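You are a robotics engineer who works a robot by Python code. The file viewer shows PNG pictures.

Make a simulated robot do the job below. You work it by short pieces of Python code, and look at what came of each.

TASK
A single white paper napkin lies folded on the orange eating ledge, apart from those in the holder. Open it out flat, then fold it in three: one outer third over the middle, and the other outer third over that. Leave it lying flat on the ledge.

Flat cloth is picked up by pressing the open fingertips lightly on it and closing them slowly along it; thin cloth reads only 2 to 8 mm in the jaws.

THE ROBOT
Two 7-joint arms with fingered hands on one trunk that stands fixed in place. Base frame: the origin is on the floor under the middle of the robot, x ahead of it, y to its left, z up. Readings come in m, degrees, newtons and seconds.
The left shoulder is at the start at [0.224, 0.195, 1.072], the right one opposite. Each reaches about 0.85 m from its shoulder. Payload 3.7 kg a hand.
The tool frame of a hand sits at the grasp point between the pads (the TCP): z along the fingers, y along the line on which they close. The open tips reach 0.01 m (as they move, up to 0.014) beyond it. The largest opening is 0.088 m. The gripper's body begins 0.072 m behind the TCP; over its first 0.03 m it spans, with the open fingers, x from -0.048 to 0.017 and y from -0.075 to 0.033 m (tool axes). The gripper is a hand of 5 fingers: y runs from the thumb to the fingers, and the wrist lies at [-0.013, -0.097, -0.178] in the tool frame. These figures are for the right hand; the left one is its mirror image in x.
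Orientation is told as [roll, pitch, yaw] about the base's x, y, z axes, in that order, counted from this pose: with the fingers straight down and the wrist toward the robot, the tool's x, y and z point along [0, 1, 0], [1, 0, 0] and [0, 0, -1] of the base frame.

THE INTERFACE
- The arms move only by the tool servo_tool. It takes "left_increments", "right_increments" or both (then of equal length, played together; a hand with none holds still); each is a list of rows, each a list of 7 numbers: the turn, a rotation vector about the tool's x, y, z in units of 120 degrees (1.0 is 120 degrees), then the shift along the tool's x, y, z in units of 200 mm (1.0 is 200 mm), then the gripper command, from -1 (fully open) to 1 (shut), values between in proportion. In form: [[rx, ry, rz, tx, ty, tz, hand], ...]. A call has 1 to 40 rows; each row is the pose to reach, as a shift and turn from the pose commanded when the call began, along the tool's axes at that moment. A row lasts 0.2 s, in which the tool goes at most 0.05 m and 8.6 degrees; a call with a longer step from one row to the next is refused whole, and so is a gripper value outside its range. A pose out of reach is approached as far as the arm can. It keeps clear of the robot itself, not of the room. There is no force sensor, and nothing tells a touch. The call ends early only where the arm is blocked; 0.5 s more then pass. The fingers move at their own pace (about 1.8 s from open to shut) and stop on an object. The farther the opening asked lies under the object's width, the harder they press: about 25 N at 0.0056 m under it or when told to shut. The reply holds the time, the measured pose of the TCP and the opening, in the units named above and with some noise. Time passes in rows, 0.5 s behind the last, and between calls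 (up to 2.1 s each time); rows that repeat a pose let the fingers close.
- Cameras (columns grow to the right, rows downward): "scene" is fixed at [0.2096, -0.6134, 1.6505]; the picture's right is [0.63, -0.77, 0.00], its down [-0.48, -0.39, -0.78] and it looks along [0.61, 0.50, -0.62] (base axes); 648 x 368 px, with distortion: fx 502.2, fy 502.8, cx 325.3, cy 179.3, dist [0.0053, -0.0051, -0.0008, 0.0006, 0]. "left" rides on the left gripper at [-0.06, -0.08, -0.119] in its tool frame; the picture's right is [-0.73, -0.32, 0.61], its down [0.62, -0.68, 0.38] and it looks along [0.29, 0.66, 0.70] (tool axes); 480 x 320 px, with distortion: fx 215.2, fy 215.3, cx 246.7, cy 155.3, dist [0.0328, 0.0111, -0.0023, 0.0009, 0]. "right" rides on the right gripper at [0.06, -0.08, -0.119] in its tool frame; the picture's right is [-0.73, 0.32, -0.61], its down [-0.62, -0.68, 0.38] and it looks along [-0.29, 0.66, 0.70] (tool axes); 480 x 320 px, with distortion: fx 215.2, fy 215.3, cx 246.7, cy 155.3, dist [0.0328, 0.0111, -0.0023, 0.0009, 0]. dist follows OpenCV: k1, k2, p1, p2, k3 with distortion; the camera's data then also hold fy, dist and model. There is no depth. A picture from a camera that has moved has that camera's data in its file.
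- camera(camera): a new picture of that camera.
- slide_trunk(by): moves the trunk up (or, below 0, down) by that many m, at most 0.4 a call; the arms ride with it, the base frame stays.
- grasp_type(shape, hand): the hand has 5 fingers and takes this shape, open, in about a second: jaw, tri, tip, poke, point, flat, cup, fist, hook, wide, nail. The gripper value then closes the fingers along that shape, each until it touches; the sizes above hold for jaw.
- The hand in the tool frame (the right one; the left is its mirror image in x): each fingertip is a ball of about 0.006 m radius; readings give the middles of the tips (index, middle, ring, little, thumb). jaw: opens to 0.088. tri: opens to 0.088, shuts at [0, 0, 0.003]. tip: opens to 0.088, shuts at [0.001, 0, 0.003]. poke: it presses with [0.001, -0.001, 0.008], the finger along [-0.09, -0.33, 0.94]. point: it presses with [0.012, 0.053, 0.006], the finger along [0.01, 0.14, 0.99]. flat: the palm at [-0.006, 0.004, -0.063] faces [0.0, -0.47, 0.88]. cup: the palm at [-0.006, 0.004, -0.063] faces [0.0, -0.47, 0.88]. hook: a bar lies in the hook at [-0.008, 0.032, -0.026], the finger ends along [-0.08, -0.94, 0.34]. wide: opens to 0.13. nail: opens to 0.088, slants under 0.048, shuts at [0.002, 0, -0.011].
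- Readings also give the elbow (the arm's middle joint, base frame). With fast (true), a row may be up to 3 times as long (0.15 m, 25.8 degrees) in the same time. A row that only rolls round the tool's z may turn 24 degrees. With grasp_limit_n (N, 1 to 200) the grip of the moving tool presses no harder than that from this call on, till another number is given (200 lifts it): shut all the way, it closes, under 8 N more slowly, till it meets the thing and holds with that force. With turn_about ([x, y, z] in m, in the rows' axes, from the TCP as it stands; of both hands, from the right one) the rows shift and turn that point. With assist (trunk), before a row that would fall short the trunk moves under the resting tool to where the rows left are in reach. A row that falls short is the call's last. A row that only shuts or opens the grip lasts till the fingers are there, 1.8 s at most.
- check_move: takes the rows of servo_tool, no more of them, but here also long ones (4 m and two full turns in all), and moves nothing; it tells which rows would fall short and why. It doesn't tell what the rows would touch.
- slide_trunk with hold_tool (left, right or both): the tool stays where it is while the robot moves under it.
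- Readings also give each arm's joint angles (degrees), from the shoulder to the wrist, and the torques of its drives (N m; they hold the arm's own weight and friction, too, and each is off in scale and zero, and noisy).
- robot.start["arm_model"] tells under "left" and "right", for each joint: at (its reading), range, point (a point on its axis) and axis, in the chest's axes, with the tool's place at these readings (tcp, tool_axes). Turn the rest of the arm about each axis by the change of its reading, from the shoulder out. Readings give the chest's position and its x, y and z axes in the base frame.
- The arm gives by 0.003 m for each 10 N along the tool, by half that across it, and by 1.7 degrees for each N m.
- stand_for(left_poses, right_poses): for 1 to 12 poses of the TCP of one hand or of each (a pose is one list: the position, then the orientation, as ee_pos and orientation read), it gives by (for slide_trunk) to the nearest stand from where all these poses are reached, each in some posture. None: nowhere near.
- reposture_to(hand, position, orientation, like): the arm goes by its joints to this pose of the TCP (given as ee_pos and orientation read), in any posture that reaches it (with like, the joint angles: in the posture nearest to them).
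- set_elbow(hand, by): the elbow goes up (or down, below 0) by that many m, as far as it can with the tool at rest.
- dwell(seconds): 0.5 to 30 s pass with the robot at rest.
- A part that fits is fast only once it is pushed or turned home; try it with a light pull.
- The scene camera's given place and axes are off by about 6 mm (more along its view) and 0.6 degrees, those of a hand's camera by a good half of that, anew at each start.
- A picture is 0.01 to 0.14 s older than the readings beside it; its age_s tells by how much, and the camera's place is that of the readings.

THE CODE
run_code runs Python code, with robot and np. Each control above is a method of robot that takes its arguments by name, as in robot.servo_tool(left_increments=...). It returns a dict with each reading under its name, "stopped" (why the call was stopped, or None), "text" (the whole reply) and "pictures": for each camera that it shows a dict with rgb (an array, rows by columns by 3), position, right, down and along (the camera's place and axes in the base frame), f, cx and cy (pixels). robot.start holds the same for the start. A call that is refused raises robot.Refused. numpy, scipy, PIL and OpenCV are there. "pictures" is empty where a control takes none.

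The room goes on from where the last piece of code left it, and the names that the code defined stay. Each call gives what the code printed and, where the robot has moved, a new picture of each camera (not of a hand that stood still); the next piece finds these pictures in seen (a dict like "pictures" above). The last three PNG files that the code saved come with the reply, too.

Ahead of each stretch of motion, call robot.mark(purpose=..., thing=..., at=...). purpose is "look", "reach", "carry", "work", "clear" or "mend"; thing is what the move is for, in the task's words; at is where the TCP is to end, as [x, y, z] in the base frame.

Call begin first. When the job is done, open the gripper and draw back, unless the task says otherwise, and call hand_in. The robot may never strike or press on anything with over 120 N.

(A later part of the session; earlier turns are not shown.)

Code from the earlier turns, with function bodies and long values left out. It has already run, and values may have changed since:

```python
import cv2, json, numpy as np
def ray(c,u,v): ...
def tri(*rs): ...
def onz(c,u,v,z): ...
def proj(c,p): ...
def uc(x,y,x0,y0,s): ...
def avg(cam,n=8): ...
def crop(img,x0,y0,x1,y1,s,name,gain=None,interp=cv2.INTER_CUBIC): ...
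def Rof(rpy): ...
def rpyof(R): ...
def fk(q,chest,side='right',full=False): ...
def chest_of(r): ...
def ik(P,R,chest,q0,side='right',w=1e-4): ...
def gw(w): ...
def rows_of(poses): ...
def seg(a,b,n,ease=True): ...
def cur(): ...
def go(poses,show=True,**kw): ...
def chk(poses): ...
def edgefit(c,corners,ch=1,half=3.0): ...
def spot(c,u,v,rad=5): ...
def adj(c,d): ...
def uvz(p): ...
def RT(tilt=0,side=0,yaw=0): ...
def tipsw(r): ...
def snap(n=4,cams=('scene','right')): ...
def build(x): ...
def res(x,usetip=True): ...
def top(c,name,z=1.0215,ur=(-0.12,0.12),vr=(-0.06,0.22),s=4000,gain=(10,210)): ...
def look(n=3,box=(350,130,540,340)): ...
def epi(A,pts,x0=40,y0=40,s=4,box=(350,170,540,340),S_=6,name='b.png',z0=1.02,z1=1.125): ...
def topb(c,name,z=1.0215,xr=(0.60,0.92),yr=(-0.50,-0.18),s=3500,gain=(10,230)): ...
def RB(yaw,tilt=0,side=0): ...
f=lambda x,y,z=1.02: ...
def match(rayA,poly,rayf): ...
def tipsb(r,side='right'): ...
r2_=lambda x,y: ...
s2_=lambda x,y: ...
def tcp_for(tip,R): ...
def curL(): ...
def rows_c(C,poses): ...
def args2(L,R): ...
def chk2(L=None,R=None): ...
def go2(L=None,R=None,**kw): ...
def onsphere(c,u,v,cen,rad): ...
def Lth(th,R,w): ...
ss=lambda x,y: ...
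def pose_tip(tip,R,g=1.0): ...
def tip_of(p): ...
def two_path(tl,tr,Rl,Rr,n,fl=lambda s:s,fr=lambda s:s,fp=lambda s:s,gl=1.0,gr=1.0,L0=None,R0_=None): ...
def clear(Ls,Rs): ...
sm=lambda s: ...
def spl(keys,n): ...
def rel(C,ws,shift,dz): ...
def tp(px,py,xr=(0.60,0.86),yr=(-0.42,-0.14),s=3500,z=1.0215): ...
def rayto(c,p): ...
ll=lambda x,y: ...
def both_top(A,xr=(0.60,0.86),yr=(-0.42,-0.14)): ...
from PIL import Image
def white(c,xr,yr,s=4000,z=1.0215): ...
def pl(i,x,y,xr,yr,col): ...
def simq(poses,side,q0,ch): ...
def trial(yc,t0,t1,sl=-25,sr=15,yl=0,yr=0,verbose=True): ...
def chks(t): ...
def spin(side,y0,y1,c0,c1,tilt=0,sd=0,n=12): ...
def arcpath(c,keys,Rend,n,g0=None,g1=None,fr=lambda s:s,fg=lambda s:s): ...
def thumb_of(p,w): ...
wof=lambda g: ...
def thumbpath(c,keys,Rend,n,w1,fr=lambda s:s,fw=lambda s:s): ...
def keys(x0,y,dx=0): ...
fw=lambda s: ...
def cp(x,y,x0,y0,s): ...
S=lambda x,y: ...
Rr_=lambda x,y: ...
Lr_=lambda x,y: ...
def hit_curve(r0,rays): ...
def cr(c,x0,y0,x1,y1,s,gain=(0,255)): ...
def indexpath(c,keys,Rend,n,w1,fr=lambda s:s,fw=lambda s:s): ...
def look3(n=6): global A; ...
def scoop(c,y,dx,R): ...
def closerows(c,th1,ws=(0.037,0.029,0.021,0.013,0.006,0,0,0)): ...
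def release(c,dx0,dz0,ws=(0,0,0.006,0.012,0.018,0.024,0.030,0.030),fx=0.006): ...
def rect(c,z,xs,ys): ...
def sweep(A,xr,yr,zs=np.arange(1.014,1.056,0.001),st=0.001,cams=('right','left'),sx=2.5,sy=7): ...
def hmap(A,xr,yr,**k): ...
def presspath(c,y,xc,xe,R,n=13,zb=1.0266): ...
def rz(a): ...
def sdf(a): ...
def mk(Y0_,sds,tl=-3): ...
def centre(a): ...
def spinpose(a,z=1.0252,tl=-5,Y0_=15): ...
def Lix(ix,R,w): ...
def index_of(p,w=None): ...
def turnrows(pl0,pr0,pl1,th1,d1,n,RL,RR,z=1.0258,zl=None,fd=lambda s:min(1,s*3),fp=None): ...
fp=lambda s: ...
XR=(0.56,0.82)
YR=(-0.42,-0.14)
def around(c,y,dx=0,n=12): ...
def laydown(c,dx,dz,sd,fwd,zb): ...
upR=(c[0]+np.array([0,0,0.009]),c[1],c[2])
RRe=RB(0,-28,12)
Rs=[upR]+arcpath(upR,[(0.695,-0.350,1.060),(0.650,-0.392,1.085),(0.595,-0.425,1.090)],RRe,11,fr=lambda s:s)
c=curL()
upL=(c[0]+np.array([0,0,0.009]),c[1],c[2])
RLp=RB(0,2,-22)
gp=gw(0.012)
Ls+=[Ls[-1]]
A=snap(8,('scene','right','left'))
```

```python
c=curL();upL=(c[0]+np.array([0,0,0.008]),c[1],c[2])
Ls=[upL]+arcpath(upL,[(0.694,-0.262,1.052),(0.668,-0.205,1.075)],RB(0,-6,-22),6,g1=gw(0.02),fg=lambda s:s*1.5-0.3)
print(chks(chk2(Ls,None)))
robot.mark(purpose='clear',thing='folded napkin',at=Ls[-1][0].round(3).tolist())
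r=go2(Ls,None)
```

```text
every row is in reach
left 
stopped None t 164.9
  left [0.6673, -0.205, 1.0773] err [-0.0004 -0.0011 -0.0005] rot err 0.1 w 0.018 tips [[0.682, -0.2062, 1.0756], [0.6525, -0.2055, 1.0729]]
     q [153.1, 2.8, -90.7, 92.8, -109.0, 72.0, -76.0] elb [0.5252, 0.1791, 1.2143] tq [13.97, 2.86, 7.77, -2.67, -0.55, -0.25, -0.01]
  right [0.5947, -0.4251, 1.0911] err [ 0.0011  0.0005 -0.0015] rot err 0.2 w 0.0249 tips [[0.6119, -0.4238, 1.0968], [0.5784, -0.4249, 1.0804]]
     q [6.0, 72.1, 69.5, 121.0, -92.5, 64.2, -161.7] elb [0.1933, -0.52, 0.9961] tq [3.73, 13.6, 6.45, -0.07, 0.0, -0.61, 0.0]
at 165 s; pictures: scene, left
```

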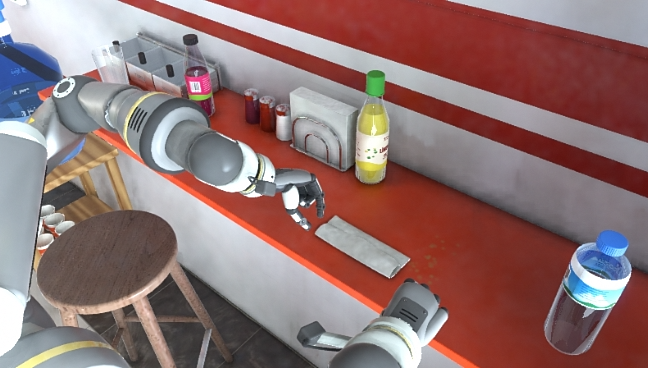

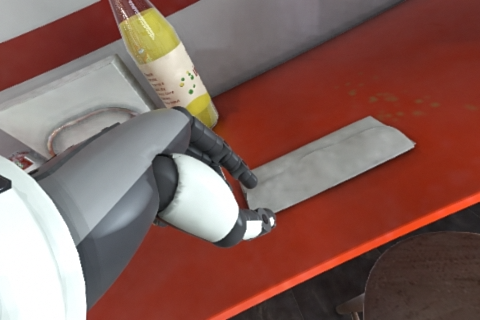

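```python
A=snap(24,('scene','right','left'))
XR2=(0.63,0.78);YR2=(-0.38,-0.16)
ims=[topb(A[k],None,xr=XR2,yr=YR2,s=3000,gain=(10,255)) for k in ('scene','right','left')]
Image.fromarray(np.vstack(ims)).save('a.png')
crop(A['scene']['raw'],305,210,420,290,10,'s.png')
crop(A['right']['raw'],10,55,200,180,6,'c.png')
```

```text
at 165 s; pictures: a.png, s.png, c.png
```

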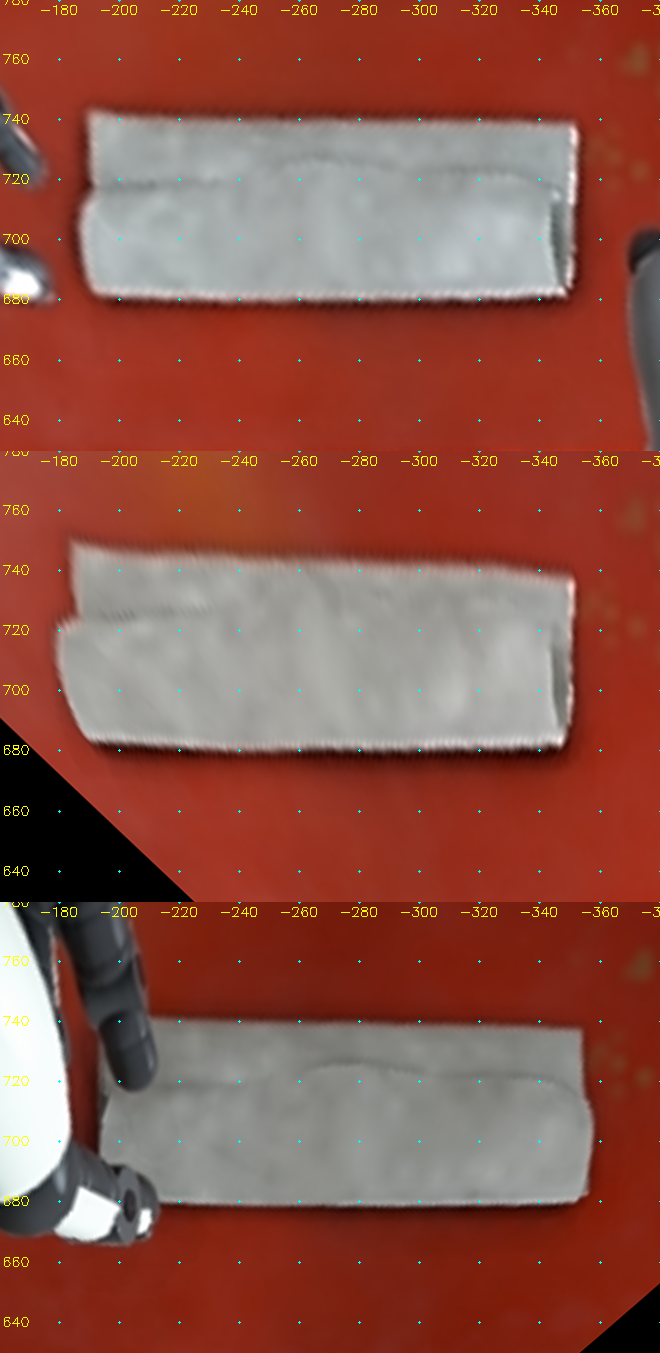

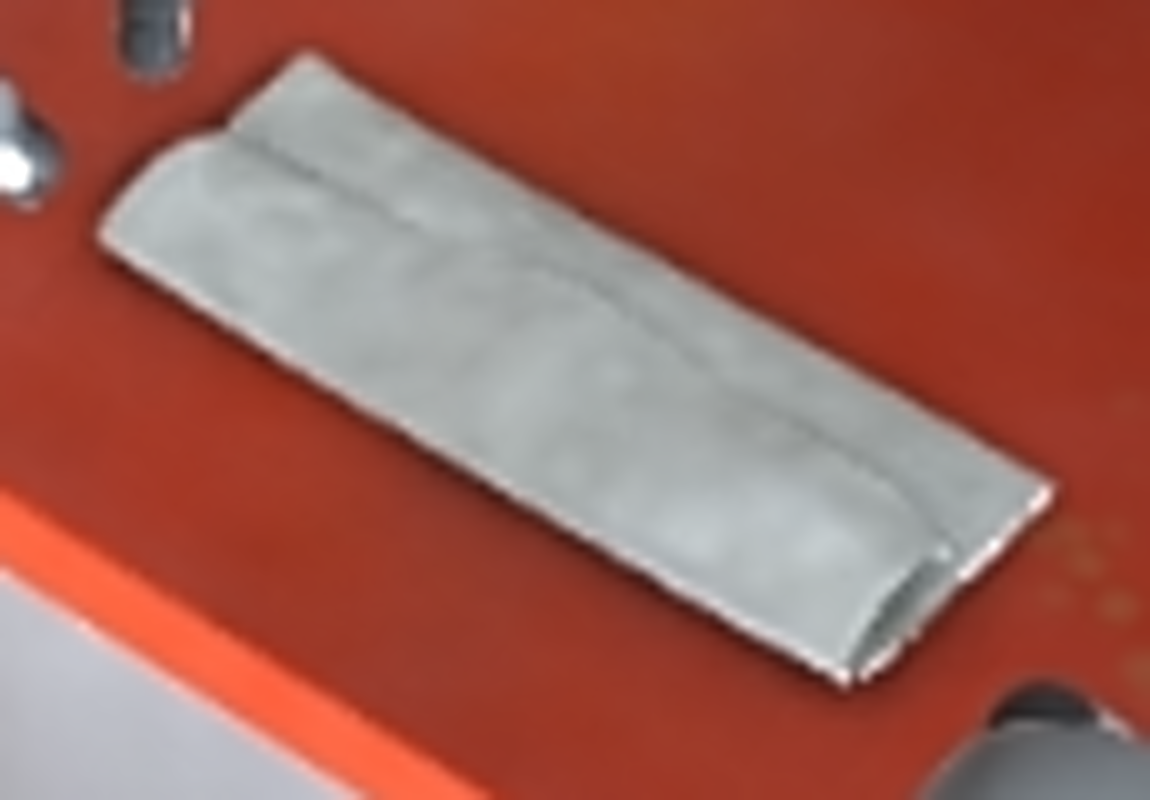

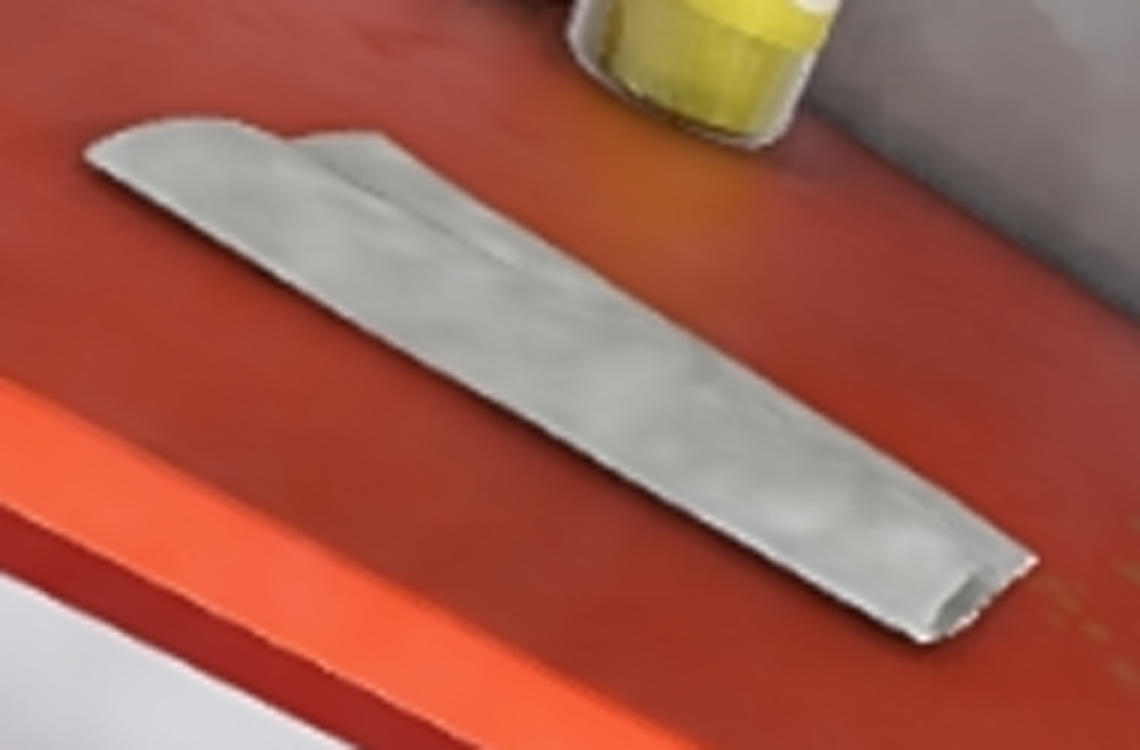

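```python
T=lambda k,px,py:rayto(A[k],tp(px,py-{'scene':0,'right':451,'left':902}[k],XR2,YR2,3000))
print('far right corner',tri(T('scene',577,126),T('right',574,580),T('left',582,1030)))
print('near right corner',tri(T('scene',568,297),T('right',563,746),T('left',586,1196)))
print('far left corner',tri(T('scene',89,110),T('right',71,540)))
print('near left corner',tri(T('scene',94,293),T('right',90,740)))
cl=[T('left',*p) for p in [(586,1196),(590,1165),(593,1135),(590,1112),(585,1097)]]
for p in [(553,735),(550,710),(549,680),(552,655)]:
    print('right end, top layer',hit_curve(T('right',*p),cl))
for p in [(556,275),(552,245),(551,220),(554,198)]:
    print('right end, top layer (scene)',hit_curve(T('scene',*p),cl))
cr_=[T('right',*p) for p in [(90,740),(75,712),(63,675),(57,640),(60,624),(76,618)]]
for p in [(86,270),(80,240),(80,215),(88,198)]:
    print('left end, top layer',hit_curve(T('scene',*p),cr_))
print('wave',tri(T('scene',322,160),T('left',345,1065)))
hmap(A,(0.676,0.742),(-0.355,-0.215),cams=('scene','left'),zs=np.arange(1.016,1.045,0.001),sx=4,sy=6)
```

```text
far right corner (array([ 0.7363, -0.3524,  1.0226]), [0.0008, 0.0012, 0.0006])
near right corner (array([ 0.6779, -0.3502,  1.0256]), [0.0008, 0.0022, 0.0018])
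far left corner (array([ 0.7375, -0.1934,  1.028 ]), [0.0007, 0.0007])
near left corner (array([ 0.6809, -0.1925,  1.0233]), [0.0001, 0.0001])
right end, top layer (array([ 0.6755, -0.3472,  1.0296]), [0.0017, 0.0017])
right end, top layer (array([ 0.676 , -0.3467,  1.0325]), [0.0, 0.0])
right end, top layer (array([ 0.6832, -0.3468,  1.0337]), [0.0, 0.0])
right end, top layer (array([ 0.691 , -0.3477,  1.0336]), [0.0, 0.0])
right end, top layer (scene) (array([ 0.6817, -0.349 ,  1.0303]), [0.0, 0.0])
right end, top layer (scene) (array([ 0.69  , -0.3486,  1.0323]), [0.0, 0.0])
right end, top layer (scene) (array([ 0.6979, -0.3484,  1.0326]), [0.0, 0.0])
right end, top layer (scene) (array([ 0.7069, -0.3484,  1.0304]), [0.0, 0.0])
left end, top layer (array([ 0.6854, -0.1927,  1.0275]), [0.0, 0.0])
left end, top layer (array([ 0.6935, -0.1923,  1.0298]), [0.0, 0.0])
left end, top layer (array([ 0.7004, -0.1934,  1.0314]), [0.0, 0.0])
left end, top layer (array([ 0.7066, -0.1955,  1.0307]), [0.0, 0.0])
wave (array([ 0.719 , -0.2722,  1.0301]), [0.0005, 0.0005])
   y: -215 -225 -235 -245 -255 -265 -275 -285 -295 -305 -315 -325 -335 -345
  742   24    .    .    .    .    .    .    .    .    .    4    .    .   22
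  738    .    .    .    .    .    .    .    .    .    .    .    .    .    2
  734    .   10    .    .    .    .    .    .    .    .    .    .    .    2
  730   10   11   11    .    .   11   10    9    9    .    .    .    .    2
  726   11   11   11    .   12   11   10   10   10    9    .    .    .    3
  722   11   11   11    .   12   12   11   10   10   10   10   10    .    3
  718   11   12   11   12   13    .   12   11   10   11    .    .    .    .
  714   11   11   11   11   12   13   13    .   11   11    .    .    .    .
  710   11   11   11   11   12   13   14   13   12   12   13    .    .    .
  706   12   11   10   11   12   13   14   13   13   13   13   14    .    .
  702   13   11   10   11   11   13   13   13   13   13   14   14   14    .
  698    .   10   10   10   11   12   12   13   13   13   14   14   13   13
  694    9   10    9    .    .   11   12   12   11   13   14   14   13   13
  690   10   10    9    6    .   11   11   10   10   11   12   13   13   13
  686   11   11    9    6    6   10   10   10   10   10   12   11   11   11
  682    .    .    .    .    8    9    8    9    9   10   12   11   11   11
  678    .    .    .    .    8    8    8    8    9    .    .    .   11   10
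at 165 s; pictures: none, as the robot has not moved
```

```python
Ls=arcpath(curL(),[(0.625,-0.145,1.100),(0.575,-0.085,1.115)],RB(-8,-15,-22),9,g1=-1.0)
c=cur()
Rs=arcpath(c,[(0.575,-0.436,1.098),(0.555,-0.447,1.106)],c[1],9,g1=-1.0)
print(chks(chk2(Ls,Rs)))
robot.mark(purpose='clear',thing='folded napkin',at=Ls[-1][0].round(3).tolist())
r=go2(Ls,Rs)
```

```text
every row is in reach
left 
stopped None t 167.7
  left [0.574, -0.0844, 1.1169] err [-0.0004 -0.0006 -0.0008] rot err 0.3 w 0.0773 tips [[0.6225, -0.0915, 1.1285], [0.5266, -0.0786, 1.1033]]
     q [138.8, 22.3, -65.7, 127.1, -117.6, 91.6, -80.9] elb [0.5315, 0.2933, 1.1542] tq [12.61, 0.12, 6.79, -2.39, -0.6, -0.23, 0.0]
  right [0.5547, -0.4474, 1.1092] err [0.0011 0.0002 0.0006] rot err 0.2 w 0.084 tips [[0.5963, -0.4473, 1.1277], [0.5104, -0.4469, 1.0845]]
     q [8.0, 68.1, 75.4, 120.0, -88.3, 72.3, -166.6] elb [0.1829, -0.5139, 0.9832] tq [2.59, 14.44, 5.41, 0.57, 0.02, -0.71, 0.02]
at 168 s; pictures: scene, right, left
```

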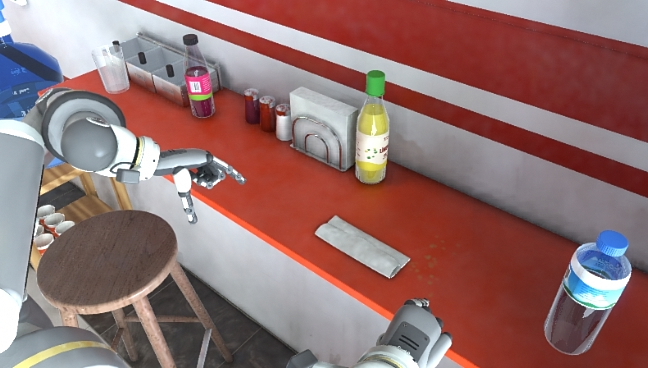

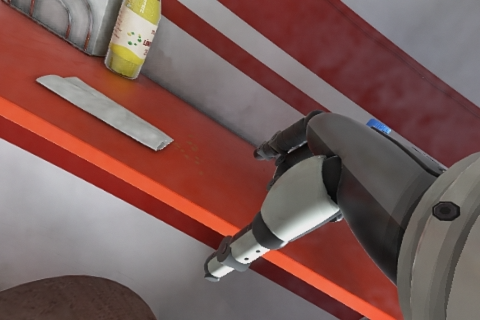

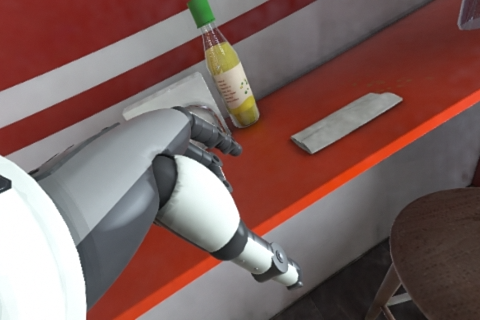

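```python
A=snap(12,('scene','right','left'))
s0=robot.start['pictures']['scene']['rgb']
Image.fromarray(np.vstack([s0,np.clip(A['scene']['raw'],0,255).astype(np.uint8)])).resize((972,1104)).save('a.png')
topb(A['scene'],'c.png',xr=(0.61,0.78),yr=YR2,s=4000,gain=(10,255))
print(chk2([curL()],[cur()]))
```

```text
every row is in reach
left fingertips at the last pose, as now bent (base frame): [[0.621, -0.092, 1.128], [0.565, -0.062, 1.15], [0.564, -0.046, 1.15], [0.564, -0.035, 1.151], [0.526, -0.078, 1.104]]
right fingertips at the last pose, as now bent (base frame): [[0.596, -0.447, 1.127], [0.535, -0.463, 1.139], [0.53, -0.478, 1.141], [0.528, -0.489, 1.144], [0.51, -0.448, 1.083]]
at 171 s; pictures: scene, a.png, c.png
```

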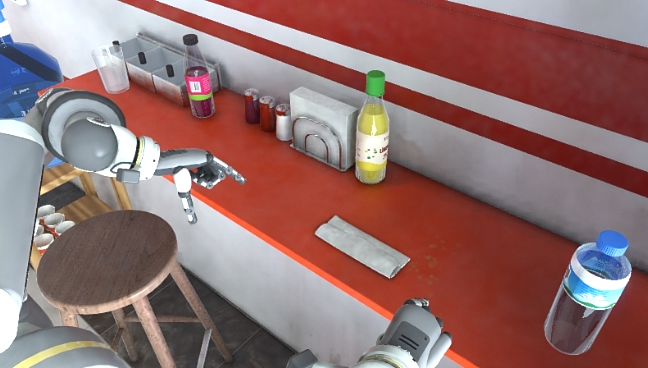

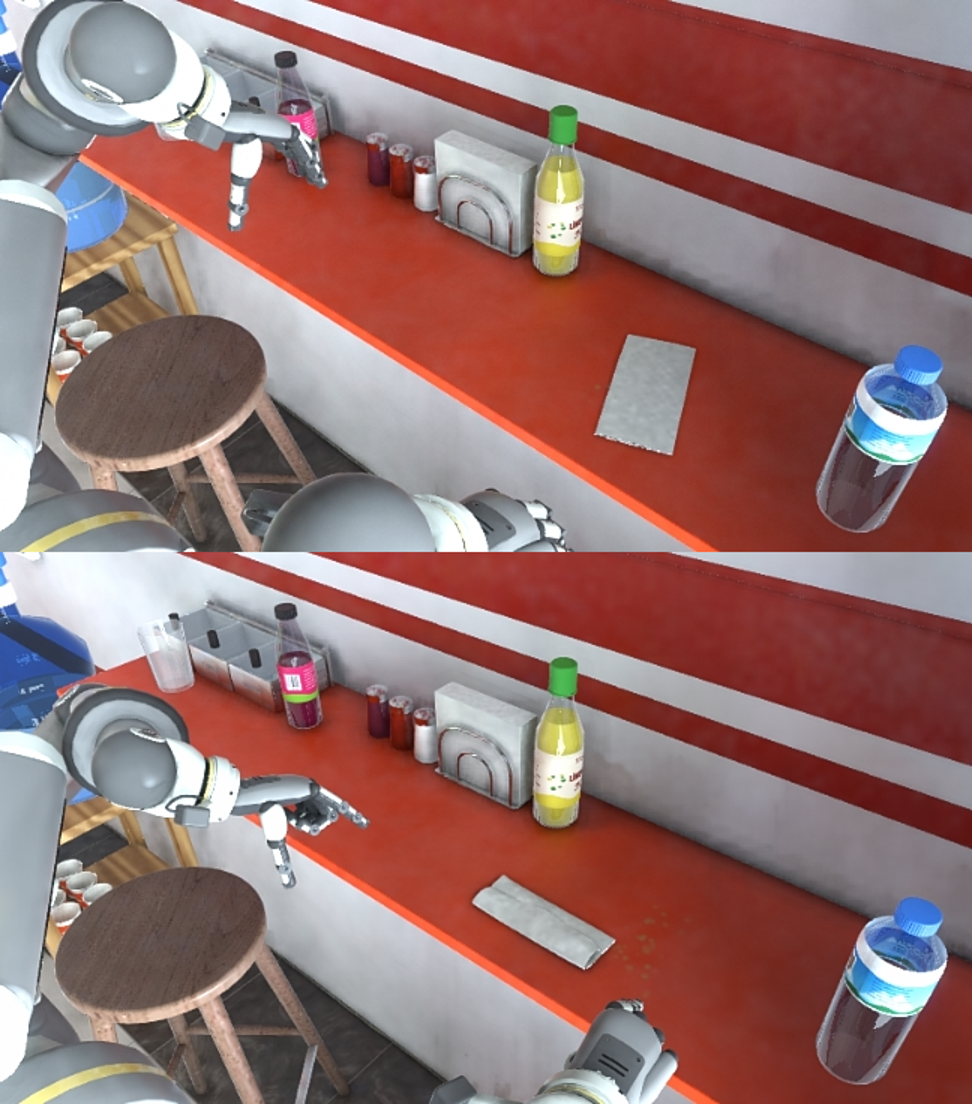

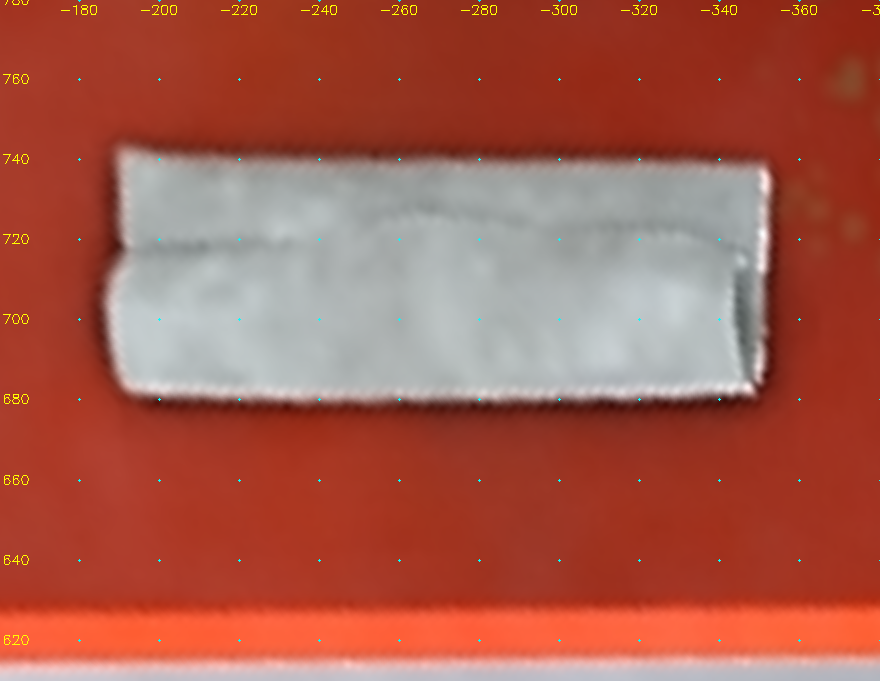

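Request:
hand_in()

```text
Handed in.
```

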